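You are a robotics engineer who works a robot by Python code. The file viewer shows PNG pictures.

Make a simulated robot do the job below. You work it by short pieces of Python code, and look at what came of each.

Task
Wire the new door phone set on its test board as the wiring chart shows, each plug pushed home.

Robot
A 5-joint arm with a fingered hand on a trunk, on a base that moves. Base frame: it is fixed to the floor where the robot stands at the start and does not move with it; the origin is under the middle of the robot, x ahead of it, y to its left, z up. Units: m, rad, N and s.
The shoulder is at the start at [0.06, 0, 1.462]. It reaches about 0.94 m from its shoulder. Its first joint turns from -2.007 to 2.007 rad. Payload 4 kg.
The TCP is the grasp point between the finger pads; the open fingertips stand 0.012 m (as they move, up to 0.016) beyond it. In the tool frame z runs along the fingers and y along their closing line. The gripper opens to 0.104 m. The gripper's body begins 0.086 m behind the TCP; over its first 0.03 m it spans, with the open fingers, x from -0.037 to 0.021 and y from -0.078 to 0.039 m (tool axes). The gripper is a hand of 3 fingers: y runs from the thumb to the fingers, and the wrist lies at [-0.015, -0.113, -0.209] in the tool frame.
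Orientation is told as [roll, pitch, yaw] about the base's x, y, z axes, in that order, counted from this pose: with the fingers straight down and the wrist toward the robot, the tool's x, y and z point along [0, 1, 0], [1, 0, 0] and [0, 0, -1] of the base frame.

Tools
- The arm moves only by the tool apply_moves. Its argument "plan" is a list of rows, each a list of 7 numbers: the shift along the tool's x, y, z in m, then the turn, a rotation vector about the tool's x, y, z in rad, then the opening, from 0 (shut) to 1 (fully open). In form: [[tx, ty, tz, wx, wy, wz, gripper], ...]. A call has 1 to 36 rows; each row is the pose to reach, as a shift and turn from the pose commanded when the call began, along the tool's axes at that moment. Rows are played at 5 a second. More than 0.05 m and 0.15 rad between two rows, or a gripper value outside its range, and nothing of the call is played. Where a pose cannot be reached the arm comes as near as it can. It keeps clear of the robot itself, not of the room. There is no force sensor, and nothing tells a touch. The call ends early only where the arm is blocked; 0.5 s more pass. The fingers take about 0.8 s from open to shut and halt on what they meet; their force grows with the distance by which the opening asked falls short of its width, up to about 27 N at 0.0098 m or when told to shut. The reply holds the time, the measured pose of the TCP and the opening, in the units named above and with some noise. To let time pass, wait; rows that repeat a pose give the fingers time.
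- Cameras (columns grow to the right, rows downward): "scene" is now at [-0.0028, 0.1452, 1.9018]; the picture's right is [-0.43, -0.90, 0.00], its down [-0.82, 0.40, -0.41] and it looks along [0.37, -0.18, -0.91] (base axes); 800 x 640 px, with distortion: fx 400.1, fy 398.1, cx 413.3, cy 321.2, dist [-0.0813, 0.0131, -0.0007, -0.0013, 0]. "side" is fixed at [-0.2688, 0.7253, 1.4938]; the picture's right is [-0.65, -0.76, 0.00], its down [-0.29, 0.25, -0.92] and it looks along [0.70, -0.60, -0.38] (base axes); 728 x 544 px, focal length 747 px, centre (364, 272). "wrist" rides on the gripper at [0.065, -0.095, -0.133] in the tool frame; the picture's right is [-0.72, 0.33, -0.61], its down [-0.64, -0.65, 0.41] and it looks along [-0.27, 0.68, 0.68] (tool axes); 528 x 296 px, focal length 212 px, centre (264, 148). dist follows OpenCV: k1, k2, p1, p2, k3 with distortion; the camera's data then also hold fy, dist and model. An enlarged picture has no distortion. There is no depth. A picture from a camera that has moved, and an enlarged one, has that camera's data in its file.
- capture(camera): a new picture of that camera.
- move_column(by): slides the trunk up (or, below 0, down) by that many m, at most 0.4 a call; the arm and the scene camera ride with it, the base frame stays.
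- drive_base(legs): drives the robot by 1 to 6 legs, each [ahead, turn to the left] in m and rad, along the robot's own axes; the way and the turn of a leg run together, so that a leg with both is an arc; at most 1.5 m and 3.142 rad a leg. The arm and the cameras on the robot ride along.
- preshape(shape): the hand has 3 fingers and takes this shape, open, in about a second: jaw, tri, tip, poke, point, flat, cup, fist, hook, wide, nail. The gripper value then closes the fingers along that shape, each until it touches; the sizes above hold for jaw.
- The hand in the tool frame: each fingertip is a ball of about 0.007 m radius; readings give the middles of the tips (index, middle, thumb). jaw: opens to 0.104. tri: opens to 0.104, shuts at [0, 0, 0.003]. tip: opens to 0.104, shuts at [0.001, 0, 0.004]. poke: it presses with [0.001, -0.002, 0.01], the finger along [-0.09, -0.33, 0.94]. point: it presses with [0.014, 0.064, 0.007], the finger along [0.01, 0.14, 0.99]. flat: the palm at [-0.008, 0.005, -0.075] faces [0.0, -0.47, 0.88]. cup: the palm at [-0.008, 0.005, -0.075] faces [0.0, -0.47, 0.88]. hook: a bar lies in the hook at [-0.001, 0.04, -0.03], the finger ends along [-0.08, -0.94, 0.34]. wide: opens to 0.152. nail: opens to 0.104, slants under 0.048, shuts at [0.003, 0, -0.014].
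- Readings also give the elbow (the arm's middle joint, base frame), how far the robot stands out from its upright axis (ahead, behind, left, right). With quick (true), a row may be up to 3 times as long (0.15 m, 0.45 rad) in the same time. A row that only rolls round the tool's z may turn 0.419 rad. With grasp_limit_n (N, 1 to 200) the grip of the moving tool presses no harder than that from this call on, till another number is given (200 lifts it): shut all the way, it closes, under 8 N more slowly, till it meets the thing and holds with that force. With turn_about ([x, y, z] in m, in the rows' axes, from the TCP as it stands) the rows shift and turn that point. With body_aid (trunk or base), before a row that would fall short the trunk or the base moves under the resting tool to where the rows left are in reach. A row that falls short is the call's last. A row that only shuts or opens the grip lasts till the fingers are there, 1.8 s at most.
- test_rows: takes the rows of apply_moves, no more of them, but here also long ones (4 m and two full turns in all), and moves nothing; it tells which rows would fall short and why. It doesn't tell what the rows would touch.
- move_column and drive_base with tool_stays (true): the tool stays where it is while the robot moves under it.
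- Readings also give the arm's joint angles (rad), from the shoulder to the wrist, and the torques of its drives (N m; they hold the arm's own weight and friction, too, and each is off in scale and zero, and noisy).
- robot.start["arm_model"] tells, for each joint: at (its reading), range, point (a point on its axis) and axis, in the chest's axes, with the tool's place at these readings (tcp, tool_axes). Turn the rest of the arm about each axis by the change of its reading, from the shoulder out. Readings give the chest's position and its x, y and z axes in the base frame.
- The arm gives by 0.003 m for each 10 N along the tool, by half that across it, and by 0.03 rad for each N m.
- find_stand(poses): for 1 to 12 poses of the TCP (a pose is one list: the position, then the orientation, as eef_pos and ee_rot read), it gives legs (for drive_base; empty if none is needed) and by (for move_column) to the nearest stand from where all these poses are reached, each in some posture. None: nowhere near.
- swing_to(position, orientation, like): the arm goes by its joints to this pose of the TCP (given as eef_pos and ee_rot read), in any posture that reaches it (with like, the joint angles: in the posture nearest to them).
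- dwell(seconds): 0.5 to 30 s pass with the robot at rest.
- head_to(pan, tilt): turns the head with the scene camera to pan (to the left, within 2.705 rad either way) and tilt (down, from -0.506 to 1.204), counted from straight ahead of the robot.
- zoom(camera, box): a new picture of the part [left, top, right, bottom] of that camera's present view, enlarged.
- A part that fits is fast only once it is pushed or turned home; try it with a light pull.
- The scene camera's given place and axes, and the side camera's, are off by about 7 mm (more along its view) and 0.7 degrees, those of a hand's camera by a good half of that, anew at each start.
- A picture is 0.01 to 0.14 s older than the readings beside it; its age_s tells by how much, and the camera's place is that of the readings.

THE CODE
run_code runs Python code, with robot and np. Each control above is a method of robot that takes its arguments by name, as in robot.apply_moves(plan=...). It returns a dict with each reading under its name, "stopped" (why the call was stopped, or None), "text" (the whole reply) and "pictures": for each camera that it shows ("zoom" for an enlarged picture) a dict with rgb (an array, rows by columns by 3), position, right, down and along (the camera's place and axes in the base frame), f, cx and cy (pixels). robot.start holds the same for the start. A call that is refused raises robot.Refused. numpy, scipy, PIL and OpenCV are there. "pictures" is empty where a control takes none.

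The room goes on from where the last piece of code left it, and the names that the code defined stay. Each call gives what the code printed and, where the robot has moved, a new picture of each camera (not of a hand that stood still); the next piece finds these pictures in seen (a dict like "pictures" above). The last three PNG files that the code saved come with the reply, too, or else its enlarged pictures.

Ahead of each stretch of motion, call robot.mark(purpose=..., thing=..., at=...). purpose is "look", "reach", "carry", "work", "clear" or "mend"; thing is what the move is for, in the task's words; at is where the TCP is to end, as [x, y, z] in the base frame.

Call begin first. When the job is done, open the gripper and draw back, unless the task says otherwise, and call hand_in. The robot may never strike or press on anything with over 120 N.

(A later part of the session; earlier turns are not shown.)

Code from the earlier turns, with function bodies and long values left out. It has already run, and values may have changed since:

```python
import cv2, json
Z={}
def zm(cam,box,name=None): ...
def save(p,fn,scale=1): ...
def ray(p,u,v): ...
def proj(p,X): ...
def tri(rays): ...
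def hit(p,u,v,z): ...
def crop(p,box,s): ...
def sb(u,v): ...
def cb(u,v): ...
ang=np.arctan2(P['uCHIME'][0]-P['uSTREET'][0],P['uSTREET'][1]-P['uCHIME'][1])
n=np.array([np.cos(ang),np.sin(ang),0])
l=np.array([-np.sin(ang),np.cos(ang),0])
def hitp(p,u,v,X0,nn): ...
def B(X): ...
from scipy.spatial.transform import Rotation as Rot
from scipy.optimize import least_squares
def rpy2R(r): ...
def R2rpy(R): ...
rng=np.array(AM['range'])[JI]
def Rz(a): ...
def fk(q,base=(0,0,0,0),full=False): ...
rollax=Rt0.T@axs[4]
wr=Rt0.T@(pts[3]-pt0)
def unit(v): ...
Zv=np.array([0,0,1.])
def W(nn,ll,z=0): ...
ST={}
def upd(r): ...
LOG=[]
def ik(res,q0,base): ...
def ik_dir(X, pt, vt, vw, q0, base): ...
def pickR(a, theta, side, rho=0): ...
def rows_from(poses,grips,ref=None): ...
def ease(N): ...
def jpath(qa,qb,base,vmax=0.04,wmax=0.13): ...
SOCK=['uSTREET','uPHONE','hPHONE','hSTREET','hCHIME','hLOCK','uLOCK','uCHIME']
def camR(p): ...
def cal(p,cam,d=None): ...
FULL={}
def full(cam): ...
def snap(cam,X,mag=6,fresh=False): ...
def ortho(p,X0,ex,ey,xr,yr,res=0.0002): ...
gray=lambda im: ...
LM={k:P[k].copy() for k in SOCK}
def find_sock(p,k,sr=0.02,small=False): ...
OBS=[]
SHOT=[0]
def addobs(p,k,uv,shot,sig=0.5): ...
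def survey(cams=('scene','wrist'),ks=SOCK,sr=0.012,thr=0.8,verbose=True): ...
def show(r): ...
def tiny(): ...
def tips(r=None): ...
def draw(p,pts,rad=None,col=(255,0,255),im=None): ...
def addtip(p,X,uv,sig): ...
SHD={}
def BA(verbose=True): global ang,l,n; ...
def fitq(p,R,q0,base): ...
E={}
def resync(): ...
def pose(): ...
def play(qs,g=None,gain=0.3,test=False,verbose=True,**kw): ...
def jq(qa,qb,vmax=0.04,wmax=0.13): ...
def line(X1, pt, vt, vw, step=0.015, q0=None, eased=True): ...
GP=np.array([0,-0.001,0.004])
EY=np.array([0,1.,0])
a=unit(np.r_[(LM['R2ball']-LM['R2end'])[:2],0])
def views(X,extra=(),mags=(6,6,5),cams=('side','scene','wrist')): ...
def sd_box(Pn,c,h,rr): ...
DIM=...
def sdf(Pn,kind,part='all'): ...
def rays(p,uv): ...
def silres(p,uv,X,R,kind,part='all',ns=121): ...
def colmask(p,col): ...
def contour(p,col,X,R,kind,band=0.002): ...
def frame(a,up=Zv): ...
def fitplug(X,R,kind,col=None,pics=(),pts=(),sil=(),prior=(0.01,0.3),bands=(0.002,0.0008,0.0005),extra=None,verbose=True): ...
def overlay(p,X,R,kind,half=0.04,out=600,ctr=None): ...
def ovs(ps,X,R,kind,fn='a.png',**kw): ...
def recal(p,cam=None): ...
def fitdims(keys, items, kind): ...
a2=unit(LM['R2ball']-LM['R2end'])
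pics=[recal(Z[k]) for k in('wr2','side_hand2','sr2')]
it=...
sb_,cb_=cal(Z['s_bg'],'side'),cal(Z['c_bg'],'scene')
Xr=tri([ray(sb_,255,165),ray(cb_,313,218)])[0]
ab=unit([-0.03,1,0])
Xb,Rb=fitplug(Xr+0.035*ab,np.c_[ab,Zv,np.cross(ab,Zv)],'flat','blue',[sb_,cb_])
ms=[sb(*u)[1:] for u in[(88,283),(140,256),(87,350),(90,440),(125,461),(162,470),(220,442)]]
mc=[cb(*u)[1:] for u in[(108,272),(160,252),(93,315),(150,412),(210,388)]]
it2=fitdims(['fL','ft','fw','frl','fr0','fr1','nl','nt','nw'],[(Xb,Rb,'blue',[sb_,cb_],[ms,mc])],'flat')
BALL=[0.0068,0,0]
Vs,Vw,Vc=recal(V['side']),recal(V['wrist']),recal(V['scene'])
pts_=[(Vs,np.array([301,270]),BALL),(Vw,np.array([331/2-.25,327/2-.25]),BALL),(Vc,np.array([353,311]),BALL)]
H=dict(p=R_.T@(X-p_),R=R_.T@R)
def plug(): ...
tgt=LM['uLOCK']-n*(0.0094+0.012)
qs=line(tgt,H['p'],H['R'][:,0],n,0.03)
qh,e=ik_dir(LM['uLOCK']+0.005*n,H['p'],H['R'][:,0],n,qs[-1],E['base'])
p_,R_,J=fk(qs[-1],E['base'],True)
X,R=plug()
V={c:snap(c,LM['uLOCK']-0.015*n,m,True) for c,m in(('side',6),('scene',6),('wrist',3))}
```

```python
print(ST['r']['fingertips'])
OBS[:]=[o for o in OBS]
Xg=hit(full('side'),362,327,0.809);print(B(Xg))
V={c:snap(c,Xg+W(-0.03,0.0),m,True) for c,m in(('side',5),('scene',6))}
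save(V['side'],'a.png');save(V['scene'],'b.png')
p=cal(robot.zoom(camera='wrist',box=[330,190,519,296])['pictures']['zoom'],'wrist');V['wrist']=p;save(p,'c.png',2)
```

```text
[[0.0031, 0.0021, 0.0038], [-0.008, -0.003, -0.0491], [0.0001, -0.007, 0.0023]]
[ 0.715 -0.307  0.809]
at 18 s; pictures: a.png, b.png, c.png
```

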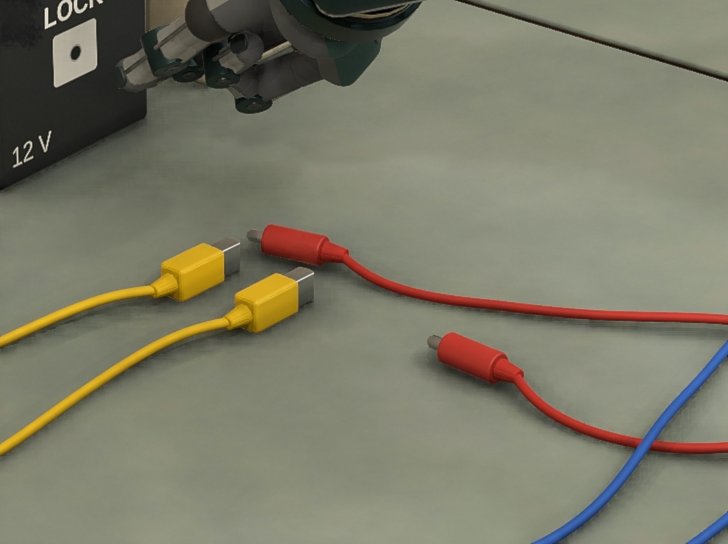

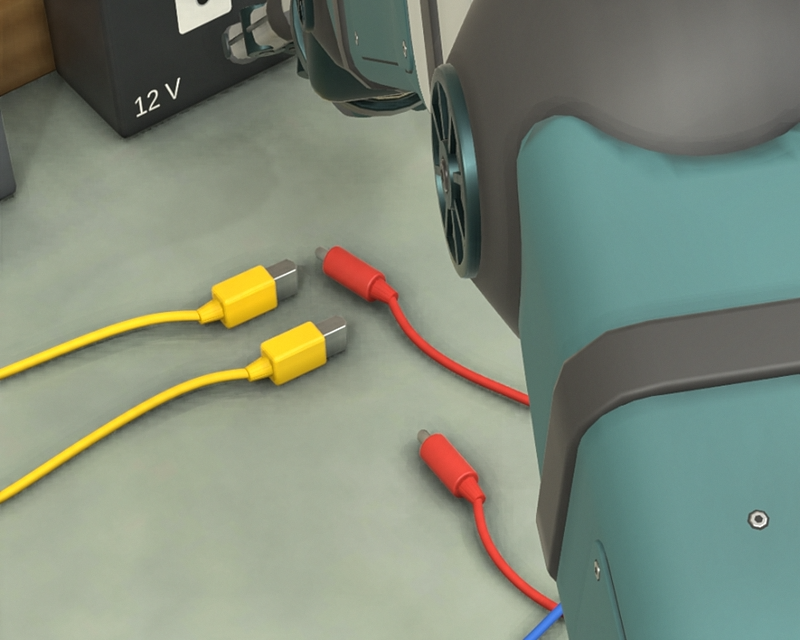

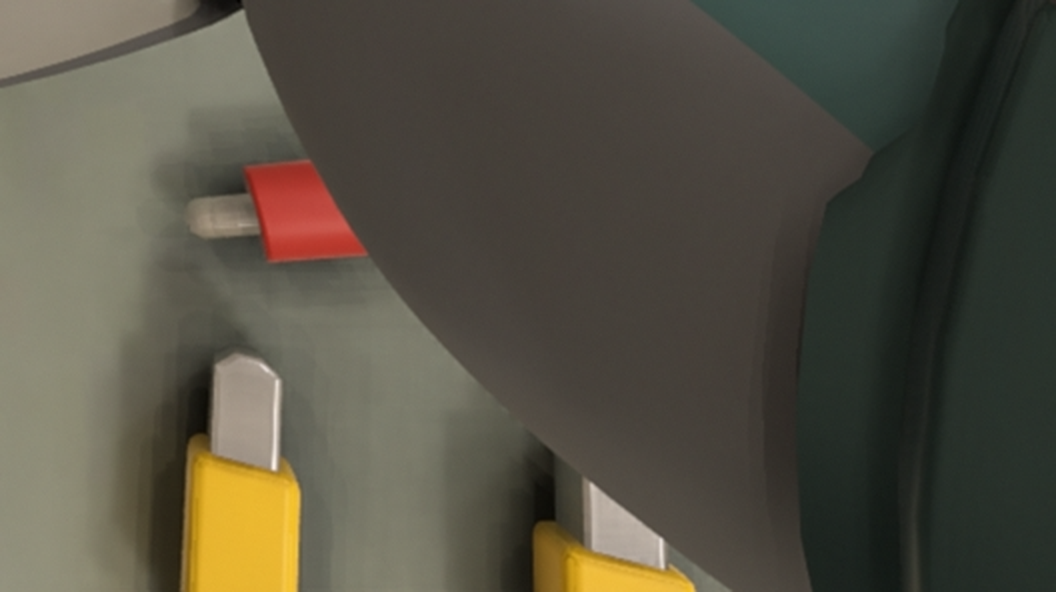

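```python
BA()
V={c:recal(p) for c,p in V.items()}
def onbench(z):
    return lambda X,R:[(X[2]-0.013*R[2,0]-z)/0.002,R[2,0]/0.03]
def align(p,ks=SOCK,sr=0.004,thr=0.85):
    return p
Xb_=tri([ray(V['side'],254,236),ray(V['scene'],323,254)])[0];Xe=tri([ray(V['side'],344,254),ray(V['scene'],393,297)])[0];aa=unit(Xb_-Xe)
XR2,RR2=fitplug(Xb_-0.0068*aa,frame(aa),'round','red',[V['side'],V['scene']],extra=onbench(0.809))
ovs(list(V.values()),XR2,RR2,'round',half=0.035,out=450)
PL={'R2':(XR2,RR2)}
for k,us,uc in(('Y1',((234,258),(153,291)),((292,276),(199,316))),('Y2',((309,284),(228,322)),((342,333),(249,374)))):
    Xt,Xe=[tri([ray(V['side'],*u1),ray(V['scene'],*u2)])[0] for u1,u2 in zip(us,uc)];aa=unit(np.r_[(Xt-Xe)[:2],0])
    PL[k]=fitplug(Xe+0.0353*aa,np.c_[aa,Zv,np.cross(aa,Zv)],'flat','yellow',[V['side'],V['scene']],extra=onbench(0.8095))
ovs([V['side'],V['scene']],*PL['Y2'],'flat','b.png',half=0.035,out=450)
a=unit(np.r_[RR2[:2,0],0]);Xc=XR2-0.013*RR2[:,0]
q,e=ik_dir(Xc,GP,EY,-np.cross(Zv,a),E['q'],E['base']);p_,R_=fk(q,E['base']);print(q,e,'theta',np.degrees(np.arctan2(R_[:,2]@a,-R_[2,2])))
print(ik_dir(LM['uLOCK']+0.005*n,GP+0.013*R_.T@a,R_.T@a,n,E['q'],E['base']))
```

```text
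rms 0.33767578945185533 ang 11.128406226131824
side [ 0.0012 -0.0017 -0.004   0.0007 -0.0004 -0.0022] [0.0034 0.0028 0.0027 0.0019 0.0023 0.0023]
scene [-0.0055  0.0076 -0.0047 -0.0019  0.0063  0.0013] [0.0025 0.0019 0.0022 0.0016 0.002  0.0025]
wrist [-0.0038  0.0033 -0.0007 -0.0042 -0.0042  0.0047] [0.0007 0.0008 0.0017 0.0018 0.0024 0.0022]
R1ball [ 0.6186 -0.2783  0.8086] [0.0013 0.001  0.0014]
R1end [ 0.578  -0.2859  0.8075] [0.0019 0.0016 0.0018]
R2ball [ 0.625  -0.3172  0.8083] [0.0014 0.0011 0.0015]
R2end [ 0.5837 -0.3238  0.8081] [0.0013 0.0011 0.0015]
hCHIME [ 0.8606 -0.1312  0.8519] [0.0014 0.0009 0.0013]
hLOCK [ 0.8607 -0.1872  0.8519] [0.0013 0.0009 0.0013]
hPHONE [ 0.8607 -0.0191  0.8519] [0.0015 0.001  0.0013]
hSTREET [ 0.8606 -0.0752  0.8519] [0.0014 0.0009 0.0013]
uCHIME [ 0.8606 -0.4683  0.8519] [0.0014 0.0009 0.0013]
uLOCK [ 0.8607 -0.3283  0.8519] [0.0013 0.0009 0.0013]
uPHONE [0.8606 0.1219 0.8519] [0.0017 0.0011 0.0013]
uSTREET [0.8606 0.2571 0.8519] [0.002  0.0013 0.0013]
face(n,l,z) [ 0.7375 -0.3074  0.8083] yaw 12.3 pitch 0.2 y_z -0.0 N [199, 170] rms 0.29
face(n,l,z) [ 0.7399 -0.2758  0.8092] yaw -94.4 pitch 0.3 y_z 88.8 N [95, 132] rms 0.38
face(n,l,z) [ 0.6996 -0.2734  0.8092] yaw -94.3 pitch 0.8 y_z 89.2 N [95, 135] rms 0.37
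[ 0.2835  1.1092  1.6002 -0.7953  1.298 ] 6.292868936891123e-09 theta 65.07149295774185
(array([0.2236, 1.2548, 0.9049, 0.067 , 1.8547]), np.float64(1.2224710105135557e-09))
at 18 s; pictures: a.png, b.png
```

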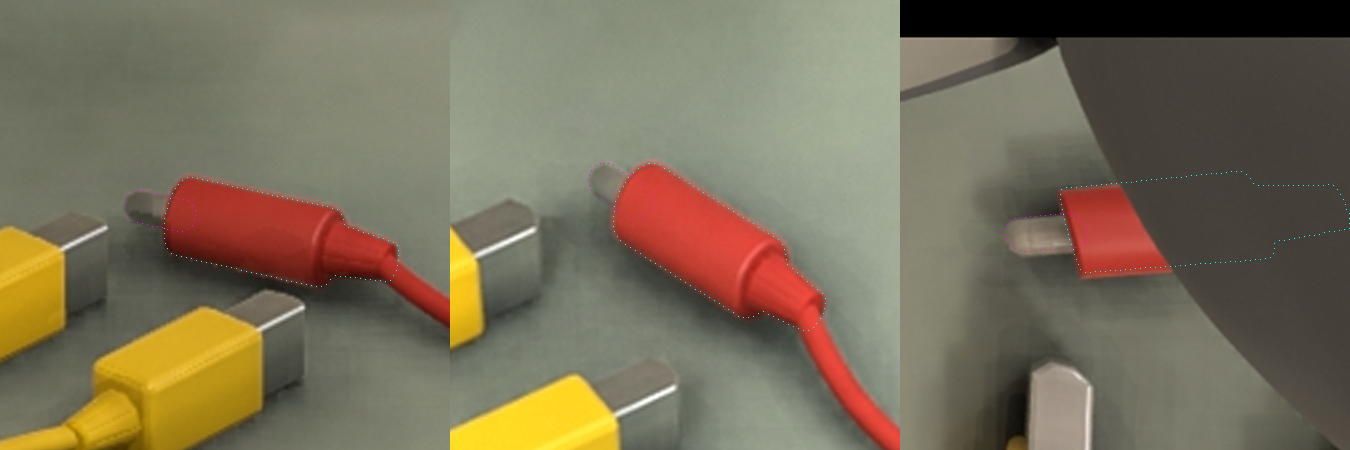

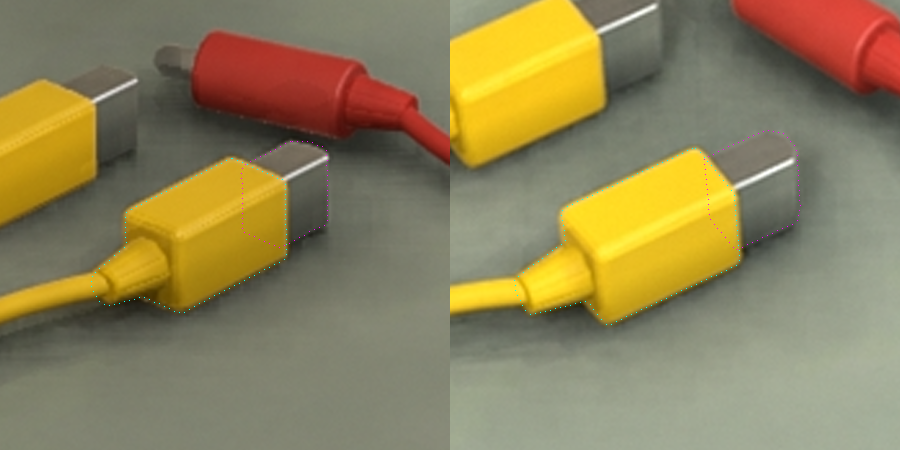

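```python
p=cal(robot.zoom(camera='scene',box=[185,360,335,480])['pictures']['zoom'],'scene');Z['legs']=p;save(p,'a.png')
def wbase(na,la,hd,z=1.073): 
    X=W(na,la);return np.array([X[0],X[1],np.radians(hd)+ang,z])
def dirv(deg): return np.cos(np.radians(deg))*n+np.sin(np.radians(deg))*l
def stand_for(p,R,nax,hd,z=1.073):
    # l of the base axis (given n and heading) from which pose p,R is reached; wrist distance
    w=p+R@wr;d=R@rollax;d=unit(np.r_[d[:2],0]);nsh=nax+0.06*np.cos(np.radians(hd))
    s=(w@n-nsh)/(d@n);sh=w-s*d
    return sh@l-0.06*np.sin(np.radians(hd)),np.hypot(s,w[2]-z),np.degrees(np.arctan2(d@l,d@n))
CAMT=np.array([0.065,-0.095,-0.133])
def insR(theta,side):
    # thumb on top; plug axis along n
    z=dirv(side*(90-theta));y=-Zv;return np.c_[np.cross(y,z),y,z]
for k in('Y1','Y2'):
    X,R=PL[k];C=X-0.012*R[:,0]
    for th,psi,rho in[(58,10,6),(58,14,6),(60,12,8),(60,15,8),(56,12,4)]:
        Rp=pickR(dirv(-94.4+psi),np.radians(th),-1,np.radians(rho));p_=C-Rp@GP
        print(k,th,psi,rho,np.round(stand_for(p_,Rp,0.10,-90),3),'cam',B(p_+Rp@CAMT))
for k in('hPHONE','uPHONE'):
    for th in(56,58,60,62):
        Rp=insR(th,-1);p_=LM[k]-0.009*n-Rp@GP
        print(k,th,np.round(stand_for(p_,Rp,0.10,-90),3))
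```

```text
Y1 58 10 6 [  0.486   0.756 -45.103] cam [ 0.635 -0.123  0.836]
Y1 58 14 6 [  0.399   0.695 -41.103] cam [ 0.625 -0.131  0.836]
Y1 60 12 8 [  0.472   0.744 -44.399] cam [ 0.63  -0.126  0.834]
Y1 60 15 8 [  0.407   0.699 -41.399] cam [ 0.623 -0.132  0.834]
Y1 56 12 4 [  0.41    0.703 -41.715] cam [ 0.63  -0.127  0.838]
Y2 58 10 6 [  0.448   0.699 -45.103] cam [ 0.595 -0.12   0.836]
Y2 58 14 6 [  0.366   0.642 -41.103] cam [ 0.585 -0.128  0.836]
Y2 60 12 8 [  0.435   0.688 -44.399] cam [ 0.59  -0.124  0.834]
Y2 60 15 8 [  0.374   0.646 -41.399] cam [ 0.583 -0.13   0.834]
Y2 56 12 4 [  0.376   0.65  -41.715] cam [ 0.589 -0.125  0.838]
hPHONE 56 [  0.566   0.712 -33.998]
hPHONE 58 [  0.528   0.691 -31.998]
hPHONE 60 [  0.492   0.672 -29.998]
hPHONE 62 [  0.458   0.655 -27.998]
uPHONE 56 [  0.707   0.712 -33.998]
uPHONE 58 [  0.669   0.691 -31.998]
uPHONE 60 [  0.633   0.672 -29.998]
uPHONE 62 [  0.599   0.655 -27.998]
at 18 s; pictures: a.png
```

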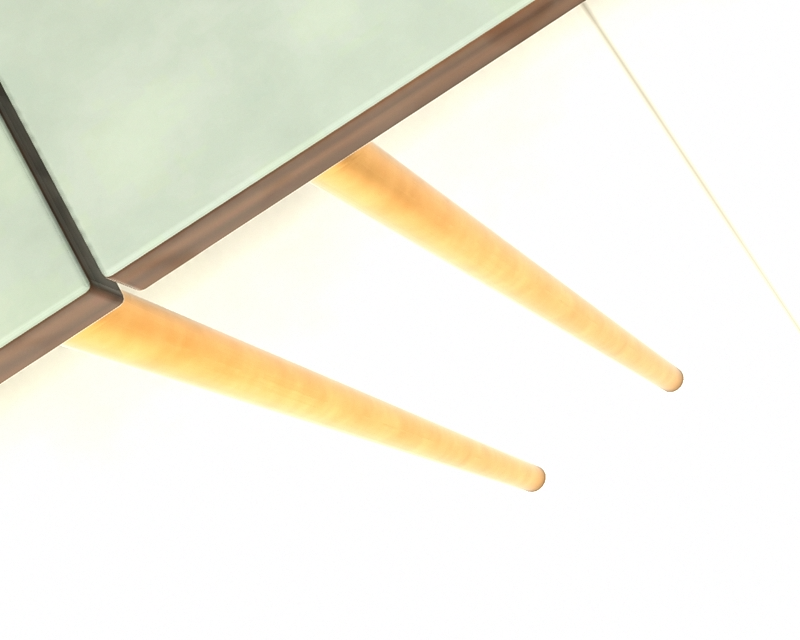

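```python
p=Z['legs']
for uv in[(533,478),(671,380)]: print('foot',B(hit(p,*uv,0)))
for uv in[(90,288),(560,0),(0,348)]: print('edge',B(hit(p,*uv,0.802)))
for X in[hit(p,533,478,0),hit(p,671,380,0)]:
    print([proj(p,X+[0,0,z]).round(0) for z in(0.25,0.5,0.62)], 'r',12*np.linalg.norm(X-p['position'])/p['f'])
pb=recal(cal(Z['base']['raw'],'scene'))
for uv in [(185,190),(250,362),(547,525),(520,455)]:
    print(uv,[hit(pb,*uv,z)[:2].round(3) for z in(0.08,0.15,0.2,0.3)])
p=cal(robot.zoom(camera='scene',box=[345,470,405,530])['pictures']['zoom'],'scene');save(p,'a.png')
p=cal(robot.zoom(camera='scene',box=[430,540,530,620])['pictures']['zoom'],'scene');save(p,'b.png')
```

```text
foot [0.427 0.429 0.   ]
foot [0.426 0.316 0.   ]
edge [0.36  0.374 0.802]
edge [0.354 0.191 0.802]
edge [0.36  0.408 0.802]
[array([411., 433.]), array([232., 367.]), array([113., 323.])] r 0.009457616811078356
[array([577., 318.]), array([440., 228.]), array([351., 169.])] r 0.009362707254822966
(185, 190) [array([0.087, 0.285]), array([0.083, 0.279]), array([0.079, 0.274]), array([0.073, 0.265])]
(250, 362) [array([-0.062,  0.288]), array([-0.059,  0.282]), array([-0.057,  0.277]), array([-0.054,  0.268])]
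(547, 525) [array([-0.277,  0.117]), array([-0.264,  0.118]), array([-0.254,  0.12 ]), array([-0.236,  0.122])]
(520, 455) [array([-0.223,  0.113]), array([-0.213,  0.115]), array([-0.205,  0.117]), array([-0.19 ,  0.119])]
at 18 s; pictures: a.png, b.png
```

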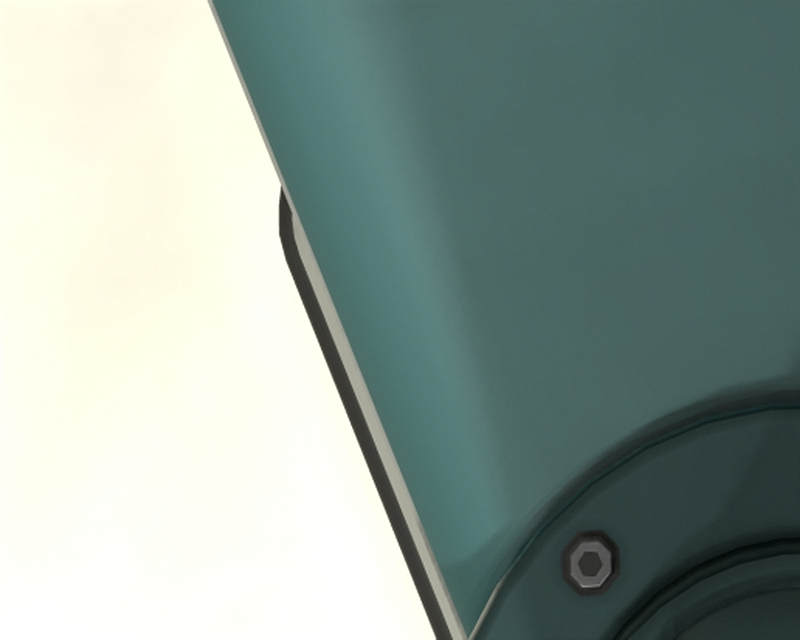

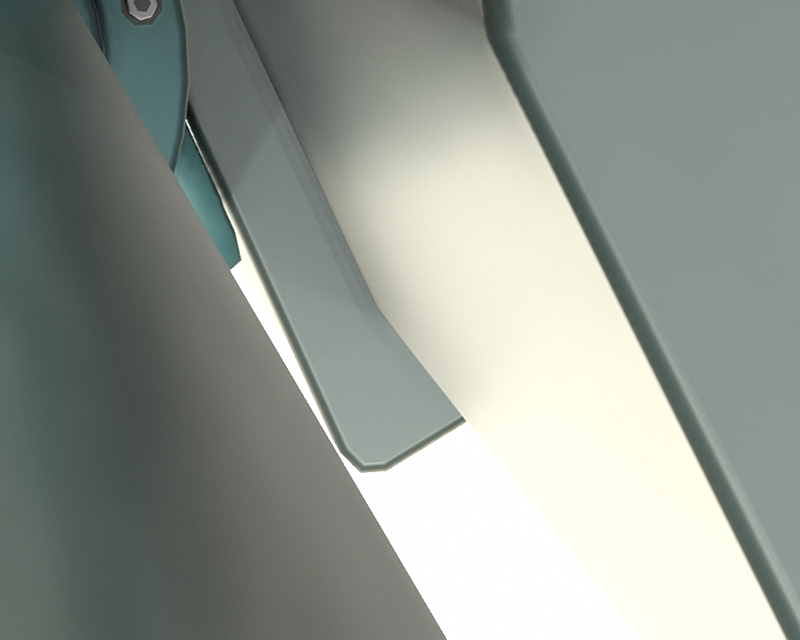

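```python
X,R=PL['Y1'];C=X-0.012*R[:,0]
TH,PSI,RHO=58,15,6
Rp=pickR(dirv(-94.4+PSI),np.radians(TH),-1,np.radians(RHO));pp=C-Rp@GP
la,dist,az=stand_for(pp,Rp,0.11,-90);print(la,dist,az)
bA=wbase(0.11,la,-90)
qA,e=fitq(pp+[0,0,0.10],Rp,np.array([-0.8,1.3,0.8,0,-1.2]),bA);print(qA,e)
hov=pp+[0,0,0.11]+W(-0.03,0.03)
d=Rp@rollax
qH,e=ik(lambda p,R:np.r_[p-hov,0.1*((R@rollax)[2]-d[2]),0.1*(R[2,0]-Rp[2,0]),0.1*(R[2,1]-Rp[2,1])],qA+[1.2,0,0,0,0],E['base']);print(qH,e)
qs=jq(E['q'],qH,0.04,0.14)
print(np.array([B(fk(q,E['base'])[0]) for q in qs]),min((lambda p,R:(p+R@CAMT)[2])(*fk(q,E['base'])) for q in qs))
print(play(qs,0.25,test=True))
def arc_to(b0,b1,back):
    # turn in place, then one arc that ends at pose b1
    d=b1[:2]-b0[:2];c=np.linalg.norm(d);ch=np.arctan2(d[1],d[0])+(np.pi if back else 0)
    wrap=lambda x:(x+np.pi)%(2*np.pi)-np.pi
    half=wrap(b1[2]-ch);L=c*(half/np.sin(half) if abs(half)>1e-6 else 1)
    return [[0,float(wrap(ch-half-b0[2]))],[float(-L if back else L),float(2*half)]]
print(arc_to(E['base'],bA,True))
```

```text
0.3706442463572302 0.668424790959085 -40.10330040211338
[-0.8709  1.1493  0.9047  0.0216 -1.3005] 1.4543468487855446e-06
[ 0.0854  0.6875  1.7873 -0.3991 -1.3005] 4.639623841383822e-11
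[[ 0.82  -0.327  0.854]
 [ 0.819 -0.322  0.855]
 [ 0.818 -0.317  0.855]
 [ 0.816 -0.311  0.856]
 [ 0.813 -0.304  0.857]
 [ 0.811 -0.298  0.858]
 [ 0.807 -0.291  0.859]
 [ 0.803 -0.285  0.859]
 [ 0.799 -0.279  0.86 ]
 [ 0.794 -0.273  0.861]
 [ 0.789 -0.268  0.862]
 [ 0.784 -0.263  0.863]
 [ 0.778 -0.259  0.864]
 [ 0.773 -0.255  0.865]
 [ 0.767 -0.252  0.867]
 [ 0.761 -0.249  0.87 ]
 [ 0.756 -0.247  0.872]
 [ 0.75  -0.245  0.876]
 [ 0.745 -0.243  0.879]
 [ 0.74  -0.242  0.883]
 [ 0.736 -0.24   0.887]
 [ 0.731 -0.239  0.892]
 [ 0.728 -0.238  0.896]
 [ 0.724 -0.237  0.901]
 [ 0.721 -0.235  0.906]
 [ 0.718 -0.234  0.91 ]
 [ 0.715 -0.233  0.914]
 [ 0.713 -0.231  0.918]
 [ 0.711 -0.23   0.921]] 0.9427236744859138
would fall short: row 29 (row 29: the arm can't take that pose from this posture; short by 0.005 m and 5.986 rad; another posture of the arm reaches the last pose; with body_aid the robot looks for a place from which the rows are in reach)
fingertips at the last pose, as now bent (base frame): [[0.747, -0.088, 0.916], [0.714, -0.063, 0.955], [0.741, -0.098, 0.921]]
[[0, -1.9524916246156012], [-0.39210005589333596, 0.5759226269661415]]
at 18 s; pictures: scene, wrist, side
```

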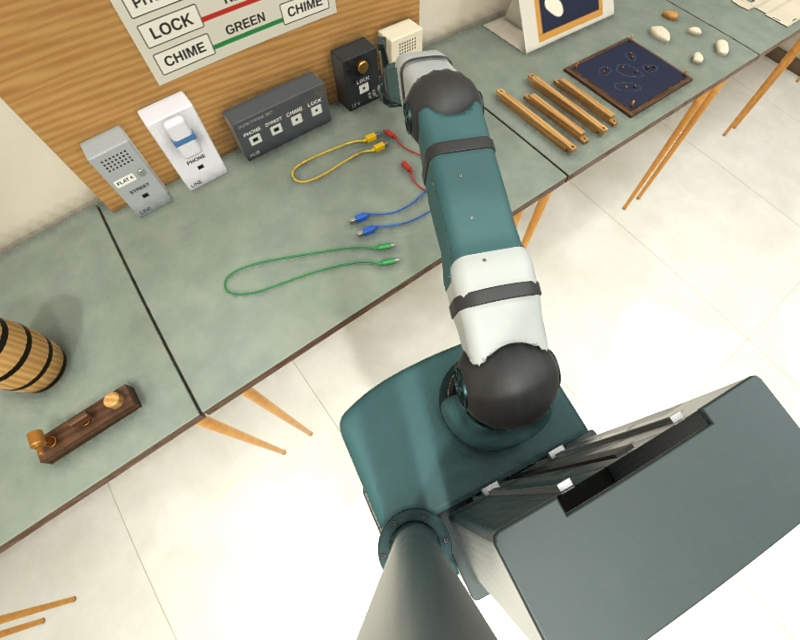

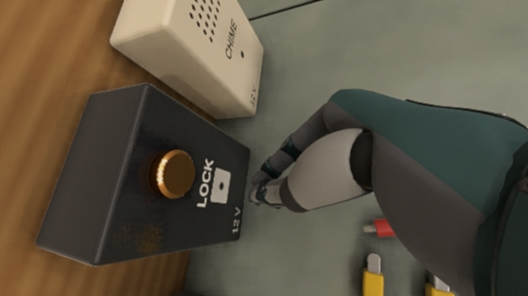

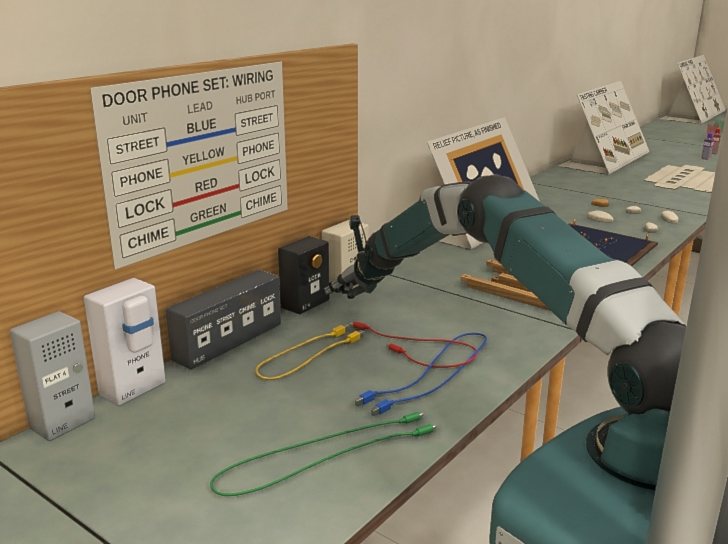

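```python
def rows_from(poses,grips,ref=None):
    p0,Rr=ref if ref is not None else (ST['p'],ST['R'])
    if np.isscalar(grips): grips=[grips]*len(poses)
    out=[];prev=np.zeros(3)
    for (p,R),g in zip(poses,grips):
        v=Rot.from_matrix(Rr.T@R).as_rotvec();m=np.linalg.norm(v)
        if m>1:
            v2=v*(m-2*np.pi)/m
            if np.linalg.norm(v2-prev)<np.linalg.norm(v-prev): v=v2
        prev=v;out.append(list(map(float,np.r_[Rr.T@(p-p0),v,g])))
    return out
def ik_pr(X,pitch,roll,q0,base,pt=np.zeros(3)):
    def f(x):
        q=np.r_[x,pitch-x[1]-x[2],roll];p,R=fk(q,base);return p+R@pt-X
    s=least_squares(f,np.clip(q0[:3],rng[:3,0]+1e-3,rng[:3,1]-1e-3).clip([-9,-9,0.3],9),bounds=([rng[0,0],rng[1,0],0.22],rng[:3,1]),xtol=1e-10,ftol=1e-10)
    return np.r_[s.x,pitch-s.x[1]-s.x[2],roll],np.linalg.norm(s.fun)
def flow(q1,via=(),vmax=0.035,wmax=0.135,q0=None,pt=np.zeros(3),rw=(0,1)):
    # Bezier path of the TCP (control points via), pitch and roll blended over the part rw of it
    q0=E['q'] if q0 is None else q0;base=E['base']
    ends=[(lambda p,R:p+R@pt)(*fk(q,base)) for q in(q0,q1)]
    cp=np.array([ends[0],*via,ends[1]])
    def bez(s):
        c=cp.copy()
        while len(c)>1: c=c[:-1]*(1-s)+c[1:]*s
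        return c[0]
    ss=np.linspace(0,1,41);Qs=[q0]
    for s in ss[1:]:
        u=np.clip((s-rw[0])/(rw[1]-rw[0]),0,1)
        q,e=ik_pr(bez(s),q0[1:4].sum()*(1-u)+q1[1:4].sum()*u,q0[4]*(1-u)+q1[4]*u,Qs[-1],base,pt)
        assert e<5e-4,('unreachable',s,e);Qs.append(q)
    Qs=np.array(Qs);ps=[fk(q,base) for q in Qs]
    c=np.r_[0,np.cumsum([max(np.linalg.norm(ps[i+1][0]-ps[i][0])/vmax,Rot.from_matrix(ps[i][1].T@ps[i+1][1]).magnitude()/wmax) for i in range(40)])]
    N=int(np.ceil(c[-1]))+2
    w=np.ones(N);w[0]=w[-1]=0.4
    t=np.cumsum(w)/w.sum()*c[-1]
    return [np.array([np.interp(x,c,Qs[:,j]) for j in range(5)]) for x in t]
qs=flow(qH,[W(0.76,-0.33,0.93)],wmax=0.12)
t=play(qs,0.25,test=True);print(len(qs),t)
if t.startswith('every'):
    robot.mark(purpose='reach',thing='yellow lead plug',at=[float(v) for v in pp])
    r=play(qs,np.minimum(0.25,np.arange(1,len(qs)+1)*0.04))
    survey(('wrist',))
    legs=arc_to(E['base'],bA,True)
    r=upd(robot.drive_base(legs=legs[:1],tool_stays=True));print(r['text']);print(resync());FULL.clear()
    print(B(ST['base'][[0,1,3]]),np.degrees(ST['base'][2]-ang));tiny()
```

```text
29 every row is in reach
fingertips at the last pose, as now bent (base frame): [[0.747, -0.088, 0.916], [0.714, -0.063, 0.955], [0.741, -0.098, 0.921]]
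t 23.8 pos(n,l,z) [ 0.7099 -0.2303  0.9214] err mm [-1.5 -0.1  0.3] rot [-0.001  0.004  0.001] w 0.0276 tq [  0.44 -17.55  -5.35  -0.82  -0.02] chest [0.0002, -0.0001, 1.0731]
wrist hSTREET:0.99(-0.8,-3.1) hCHIME:0.99(-1.4,-3.1) hLOCK:0.99(-1.9,-3.2) uLOCK:0.99(-2.9,-3.2) uCHIME:0.98(-3.5,-3.3)
t: 25.7
eef_pos: [0.7415, -0.0894, 0.9211]
ee_rot: [-1.008, 0.102, 0.808]
width: 0.0277
shape: tip
fingertips: [[0.0001, 0.0195, 0.0026], [-0.0076, -0.003, -0.0469], [0.0002, -0.0201, 0.0032]]
joint angles: [-0.04, 0.686, 0.0, 1.789, 0.0, -0.398, -1.297]
joint torques: [0.28, -17.25, 0.83, -5.29, -0.1, -0.83, -0.01]
elbow: [0.3031, -0.0262, 1.3119]
trunk travel left (down, up): [-0.585, 0.405]
robot x, y, heading: [-0.0016, 0.0016, -0.12]
stands out: [0.772, 0.286, 0.326, 0.326]
chest position: [0.0003, -0.0001, 1.0731]
chest axes: [[0.9931, -0.1171, 0.0], [0.1171, 0.9931, -0.0001], [0.0, 0.0001, 1.0]]
head pan, tilt: [-0.45, 1.143]
cut short: leg 1
0.00032714827956489026
[ 0.    -0.     1.073] -17.853305983480617
at 26 s; pictures: scene, wrist, side, t.png
```

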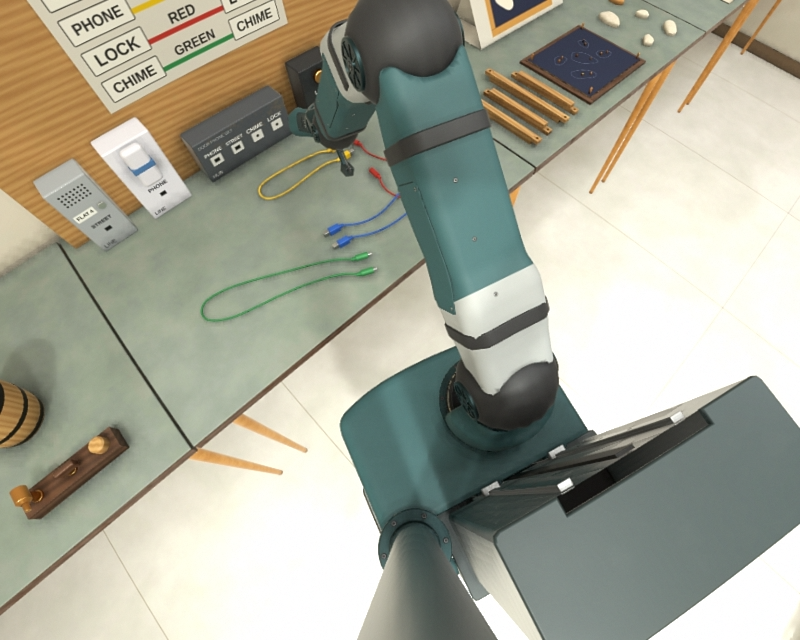

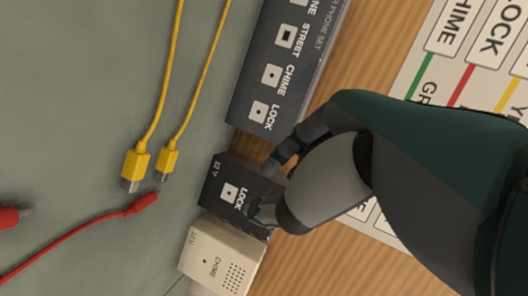

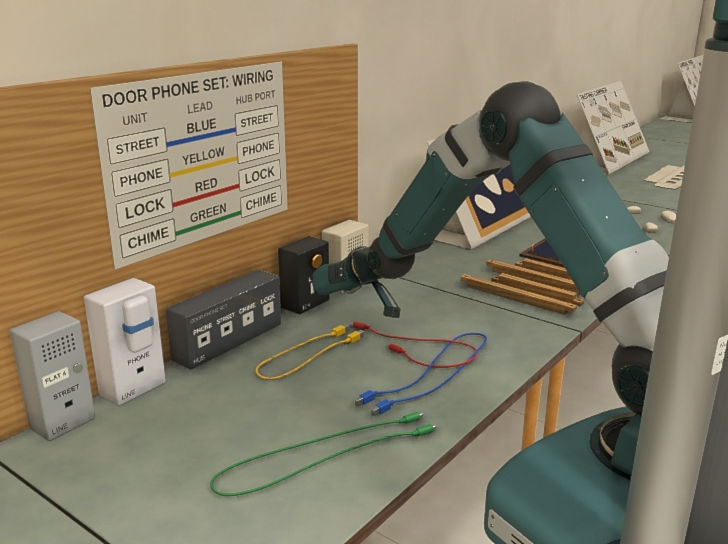

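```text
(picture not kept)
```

```python
survey(('wrist','scene'))
def drive(legs,verbose=True):
    r=upd(robot.drive_base(legs=legs));E['base']=ST['base'].copy();FULL.clear()
    qm,e=fitq(ST['p'],ST['R'],E['q'],E['base']);E['q']=E['q']+0.3*(qm-E['q'])
    if verbose: print('t',r['t'],'base(n,l)',ST['base'][:2]@n[:2],ST['base'][:2]@l[:2],'hd',np.degrees(ST['base'][2]-ang),'stopped',r['stopped'],r['stands out'],[x for x in r['text'].split('\n') if 'short' in x or 'bump' in x],'w',r['width'])
    return r
qS=E['q'].copy();qS[0]=qA[0];qS[1]-=0.08
qs=jq(E['q'],qS,0.047,0.13);print(len(qs),np.array([B(fk(q,E['base'])[0]) for q in qs[::4]]))
r=play(qs,0.25)
survey(('wrist',),sr=0.015)
legs=arc_to(E['base'],bA,True);print(legs)
r=drive([legs[0],[legs[1][0]*0.6,legs[1][1]*0.6]])
tiny()
```

```text
wrist hSTREET:0.99(0.0,-3.7) hCHIME:0.99(-0.5,-3.8) hLOCK:0.99(-1.0,-3.9) uLOCK:0.99(-1.9,-4.1) uCHIME:0.98(-2.6,-4.3)
scene uSTREET:0.98(0.0,-0.1) uPHONE:0.99(-0.0,-0.1) hPHONE:0.98(-0.0,0.0) hSTREET:0.98(-0.0,0.0) hCHIME:0.98(-0.1,-0.0) hLOCK:0.97(0.0,0.0) uLOCK:0.26(8.4,0.0) uCHIME:0.06(3.8,-0.7)
16 [[ 0.717 -0.211  0.923]
 [ 0.744 -0.079  0.936]
 [ 0.741  0.096  0.953]
 [ 0.698  0.252  0.969]]
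t 29.4 pos(n,l,z) [0.6639 0.3231 0.9768] err mm [ 0.8 -2.2  0.4] rot [-0.005 -0.002 -0.002] w 0.0277 tq [  0.77 -16.45  -5.33  -0.86  -0.11] chest [0.0004, -0.0, 1.0731]
wrist uSTREET:0.99(-2.1,-3.5)
[[0, -1.8346050478548808], [-0.3920808391889764, 0.5754076928377252]]
t 35.9 base(n,l) 0.09402759266268118 0.21998829927534988 hd -103.41512325460874 stopped None [0.552, 0.286, 0.552, 0.326] [] w 0.0277
at 36 s; pictures: scene, wrist, side, t.png
```

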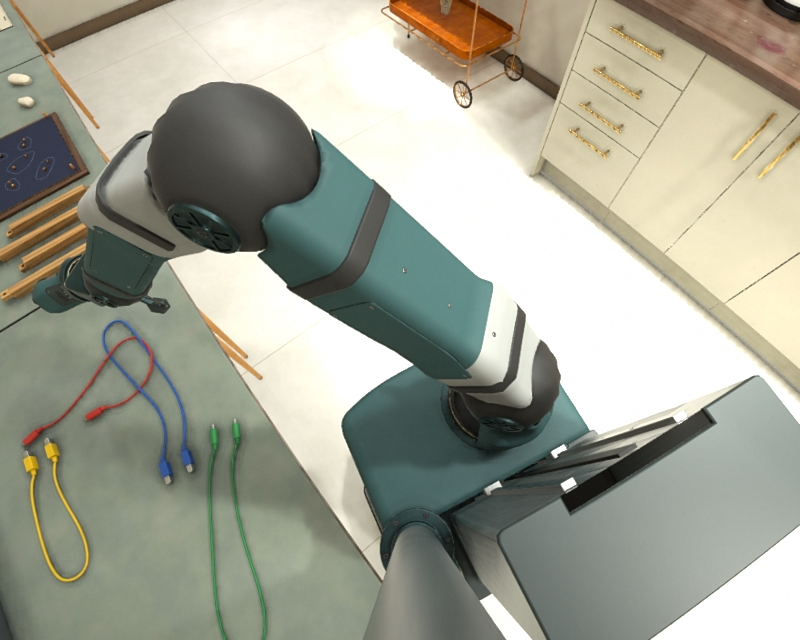

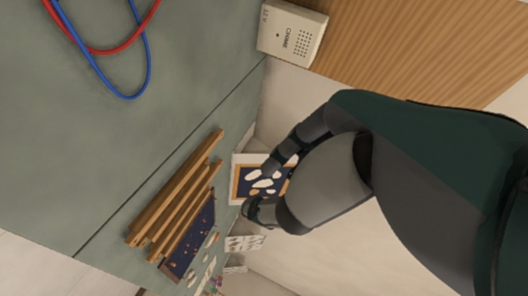

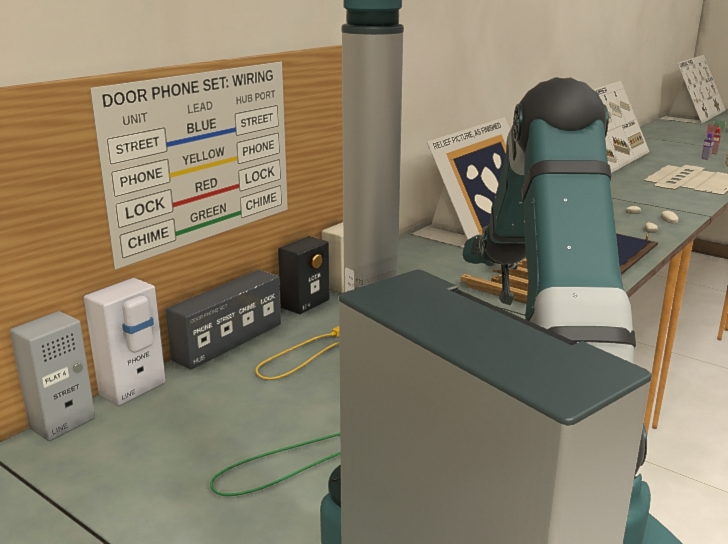

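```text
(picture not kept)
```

```python
r=drive([[-0.152,float(np.radians(13.4))]])
r=upd(robot.head_to(pan=0.80,tilt=0.80));FULL.clear()
survey(('scene',));BA(False)
def pick_q(C,adeg,th,rho,side,dz=0,q0=None,wy=(1,1,1)):
    # least-squares trade of yaw, slant and roll; position exact
    def res(p,R):
        yv=R[:,1];aa=unit(np.r_[np.cross(yv,Zv)[:2],0])*(-side)
        return np.r_[p+R@GP-C-[0,0,dz],0.05*wy[0]*np.cross(aa,dirv(adeg))[2],0.05*wy[1]*(np.arctan2(R[:,2]@aa,-R[:,2]@np.cross(np.cross(aa,Zv),aa)*0-R[2,2]/np.sqrt(1-yv[2]**2))-np.radians(th)),0.05*wy[2]*(-yv[2]-np.sin(np.radians(rho)))]
    q,e=ik(res,E['q'] if q0 is None else q0,E['base']);p,R=fk(q,E['base']);yv=R[:,1];aa=unit(np.r_[np.cross(yv,Zv)[:2],0])*(-side)
    print('q',q,'dir',np.degrees(np.arctan2(aa@l,aa@n)).round(1),'theta',np.degrees(np.arctan2(R[:,2]@aa,-R[2,2]/np.sqrt(1-yv[2]**2))).round(1),'rho',np.degrees(np.arcsin(-yv[2])).round(1),'poserr',np.linalg.norm(p+R@GP-C-[0,0,dz]).round(4),'cam',B(p+R@CAMT))
    return q
sc=snap('scene',PL['Y1'][0],6,True)
PL['Y1']=fitplug(*PL['Y1'],'flat','yellow',[sc,recal(V['side'])],extra=onbench(0.8092));X,R=PL['Y1'];C=X-0.0125*R[:,0]
qP=pick_q(C,-94.4+PSI,TH,RHO,-1,0,qA,(1,3,3))
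qH,e=ik_pr(C+[0,0,0.03],qP[1:4].sum(),qP[4],qP,E['base'],GP);print(qH,e)
qs=flow(qH,[C+[0,0,0.12]],pt=GP)
t=play(qs,0.25,test=True);print(len(qs),t)
if t.startswith('every'):
    r=play(qs,0.25);survey(('wrist','scene'))
    V={c:snap(c,C,m,True) for c,m in(('side',6),('scene',6),('wrist',3))}
    for p in V.values(): p['rgb']=draw(p,[tips()[0],tips()[2]],0.007)
    ovs([V['scene'],V['wrist']],X,R,'flat',half=0.05)
```

```text
t 40.1 base(n,l) 0.10527666937717241 0.28442880108183405 hd -97.44734935351578 stopped stopped in leg 1: the robot was blocked (the scanner: something stands in the base's way); the commanded pose is now the measured one [0.552, 0.286, 0.552, 0.326] [] w 0.0277
scene uSTREET:0.98(0.7,-1.2) uPHONE:0.87(0.6,-1.3) hPHONE:0.98(0.6,-1.0) hSTREET:0.97(0.5,-0.8) hCHIME:0.98(0.6,-0.9) hLOCK:0.97(0.6,-0.7) uLOCK:0.98(0.5,-0.7) uCHIME:0.97(0.7,-0.6)
face(n,l,z) [ 0.7389 -0.2776  0.8081] yaw -94.5 pitch 0.3 y_z 88.6 N [179, 95] rms 0.32
q [-1.091   1.1915  1.1444 -0.2611 -1.2948] dir -74.5 theta 57.9 rho 5.8 poserr 0.0003 cam [ 0.611 -0.145  0.835]
[-1.0913  1.1264  1.1787 -0.2303 -1.2948] 3.875122128124507e-10
10 every row is in reach
fingertips at the last pose, as now bent (base frame): [[0.795, -0.107, 0.836], [0.76, -0.082, 0.871], [0.759, -0.125, 0.84]]
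t 44.5 pos(n,l,z) [ 0.7401 -0.2626  0.8389] err mm [-0.  -1.  -1.2] rot [ 0.001 -0.004 -0.001] w 0.0277 tq [  0.07 -22.13  -5.88  -0.86  -0.07] chest [0.0484, 0.2995, 1.0727]
wrist hCHIME:0.95(-0.7,-1.4) hLOCK:0.85(-1.1,-1.5) uLOCK:0.45(-2.0,-2.0) uCHIME:0.80(-2.6,-1.8)
scene uSTREET:0.98(-0.0,-0.5) uPHONE:0.87(-0.1,-0.5) hPHONE:0.98(-0.3,-0.3) hSTREET:0.98(-0.3,-0.2) hCHIME:0.98(-0.3,-0.3) hLOCK:0.98(-0.6,-0.3) uLOCK:0.98(-0.6,-0.2) uCHIME:0.97(-0.7,-0.2)
at 44 s; pictures: scene, wrist, side, a.png
```

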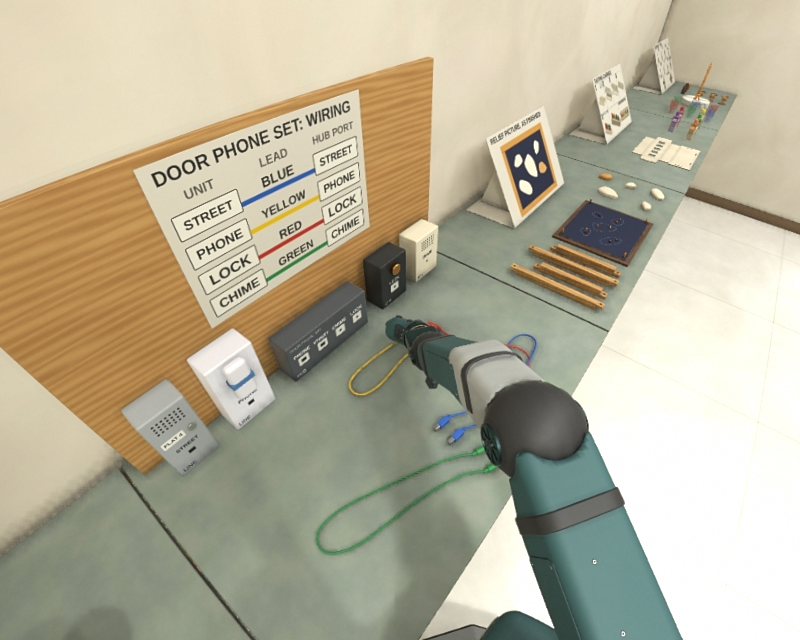

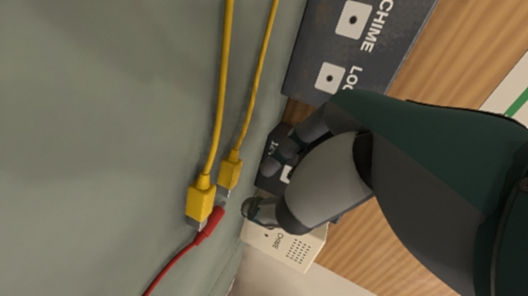

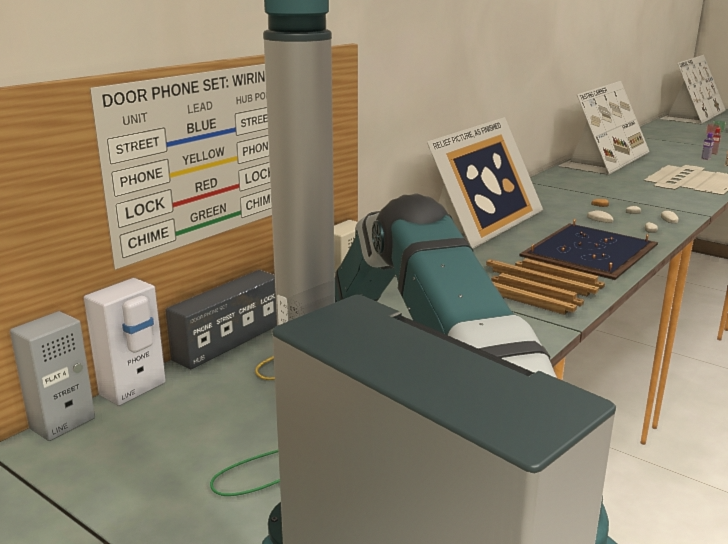

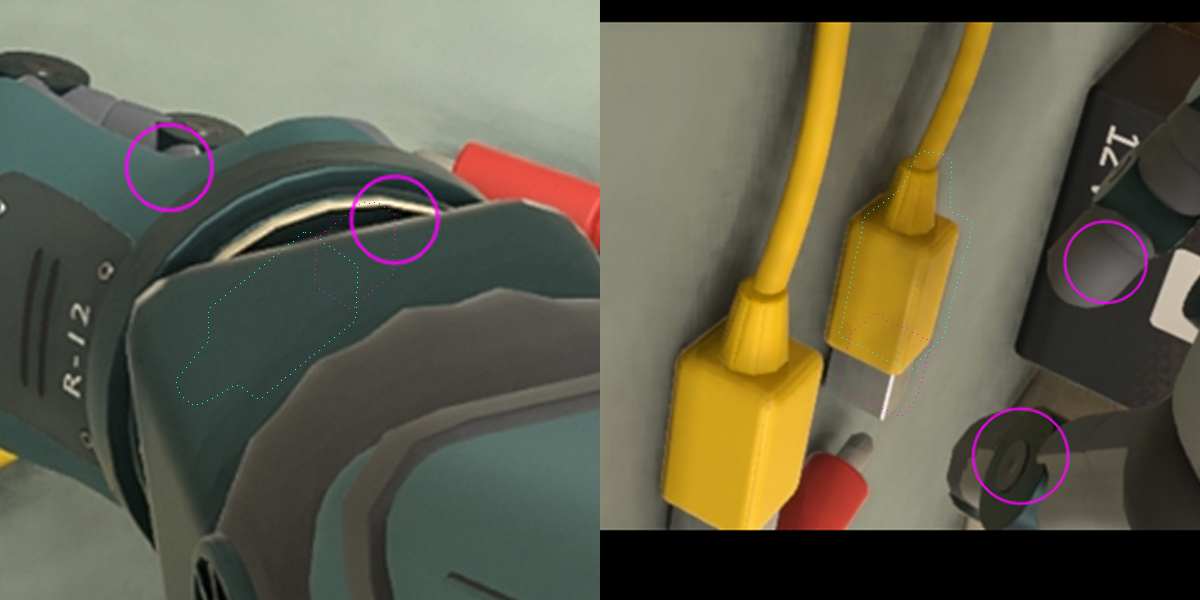

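```python
BA()
print(ST['r']['fingertips'])
for s in sorted(SHD): print(s,SHD[s].round(4))
def shot(p):
    # picture with calibration and this stop's own small pose error
    return cal(p.get('raw',p),p['cam'],SHD.get((p['cam'],SHOT[0]),None))
V={c:snap(c,C,m,True) for c,m in(('wrist',3),)}
w=shot(V['wrist']);print(LOG[-1]['eef_pos'])
X,R=fitplug(*PL['Y1'],'flat','yellow',[w,recal(sc)],extra=onbench(0.8085),bands=(0.003,0.0012,0.0006))
w2=dict(w);w2['rgb']=draw(recal(w),[tips()[0],tips()[2]],0.007)
ovs([w2,recal(sc)],X,R,'flat',half=0.05)
```

```text
rms 0.37276318404162834 ang 11.213418732549144
side [ 0.0023 -0.0025 -0.0018 -0.0005 -0.0006 -0.0045] [0.0024 0.0027 0.0018 0.0016 0.0016 0.0017]
scene [-0.0043  0.0074 -0.0026 -0.002   0.0065  0.0002] [0.0012 0.0012 0.0011 0.0011 0.001  0.0013]
wrist [-0.003   0.0031  0.0009 -0.0055 -0.0037  0.0032] [0.0006 0.0005 0.001  0.0014 0.0017 0.0011]
R1ball [ 0.6177 -0.2805  0.8074] [0.0011 0.0006 0.0012]
R1end [ 0.5769 -0.2876  0.8067] [0.0018 0.0013 0.0017]
R2ball [ 0.624  -0.3194  0.8071] [0.0013 0.0008 0.0013]
R2end [ 0.5828 -0.3259  0.8071] [0.0012 0.0008 0.0013]
hCHIME [ 0.8598 -0.1336  0.8501] [0.0011 0.0004 0.0007]
hLOCK [ 0.8599 -0.1897  0.8501] [0.0011 0.0004 0.0007]
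hPHONE [ 0.8599 -0.0216  0.8501] [0.0011 0.0004 0.0007]
hSTREET [ 0.8598 -0.0776  0.8501] [0.0011 0.0004 0.0007]
uCHIME [ 0.8598 -0.4707  0.8501] [0.0011 0.0006 0.0007]
uLOCK [ 0.8598 -0.3308  0.8501] [0.0011 0.0004 0.0007]
uPHONE [0.8598 0.1194 0.8501] [0.0012 0.0005 0.0007]
uSTREET [0.8598 0.2545 0.8501] [0.0014 0.0007 0.0007]
outlier wrist None None [-3.0649 -0.7832]
[[0.0001, 0.0195, 0.0026], [-0.0076, -0.003, -0.0469], [0.0002, -0.0201, 0.0032]]
('scene', 1) [ 0.      0.0001 -0.     -0.0002  0.     -0.0001]
('scene', 2) [ 0.      0.     -0.0001 -0.0001  0.0001 -0.0001]
('scene', 3) [-0.      0.      0.     -0.      0.0001 -0.0003]
('scene', 4) [ 0.      0.0001 -0.0001 -0.      0.     -0.    ]
('scene', 6) [ 0.      0.0001 -0.0001  0.     -0.     -0.0002]
('scene', 8) [ 0.     -0.     -0.     -0.     -0.      0.0002]
('scene', 10) [-0.     -0.0001  0.0001  0.     -0.0001  0.0002]
('scene', 11) [-0.     -0.      0.0002 -0.0001 -0.0001  0.0002]
('side', 0) [-0.  0.  0. -0. -0.  0.]
('wrist', 1) [-0.     -0.0002 -0.0001  0.0004 -0.0008  0.0008]
('wrist', 2) [-0.      0.0001 -0.     -0.0003 -0.0001 -0.    ]
('wrist', 3) [ 0.0005  0.      0.0003 -0.0003  0.0007 -0.0005]
('wrist', 4) [-0.0001 -0.0003 -0.0001  0.0006 -0.0003  0.0004]
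('wrist', 5) [ 0.0001  0.0005  0.0001 -0.0007  0.0003 -0.0009]
('wrist', 6) [ 0.0007 -0.0005  0.0001  0.0008  0.0008 -0.0004]
('wrist', 7) [ 0.0002 -0.0004  0.      0.0004  0.0002  0.0008]
('wrist', 8) [ 0.0004  0.0003  0.     -0.0007  0.0008 -0.    ]
('wrist', 9) [-0.0001  0.     -0.0001 -0.0001 -0.0004  0.0001]
('wrist', 11) [ 0.001  -0.0003  0.0002  0.0003  0.0017 -0.0002]
[0.7771, -0.1136, 0.8389]
face(n,l,z) [ 0.739  -0.278   0.8074] yaw -94.6 pitch 0.6 y_z 88.9 N [83, 179] rms 0.41
at 44 s; pictures: a.png
```

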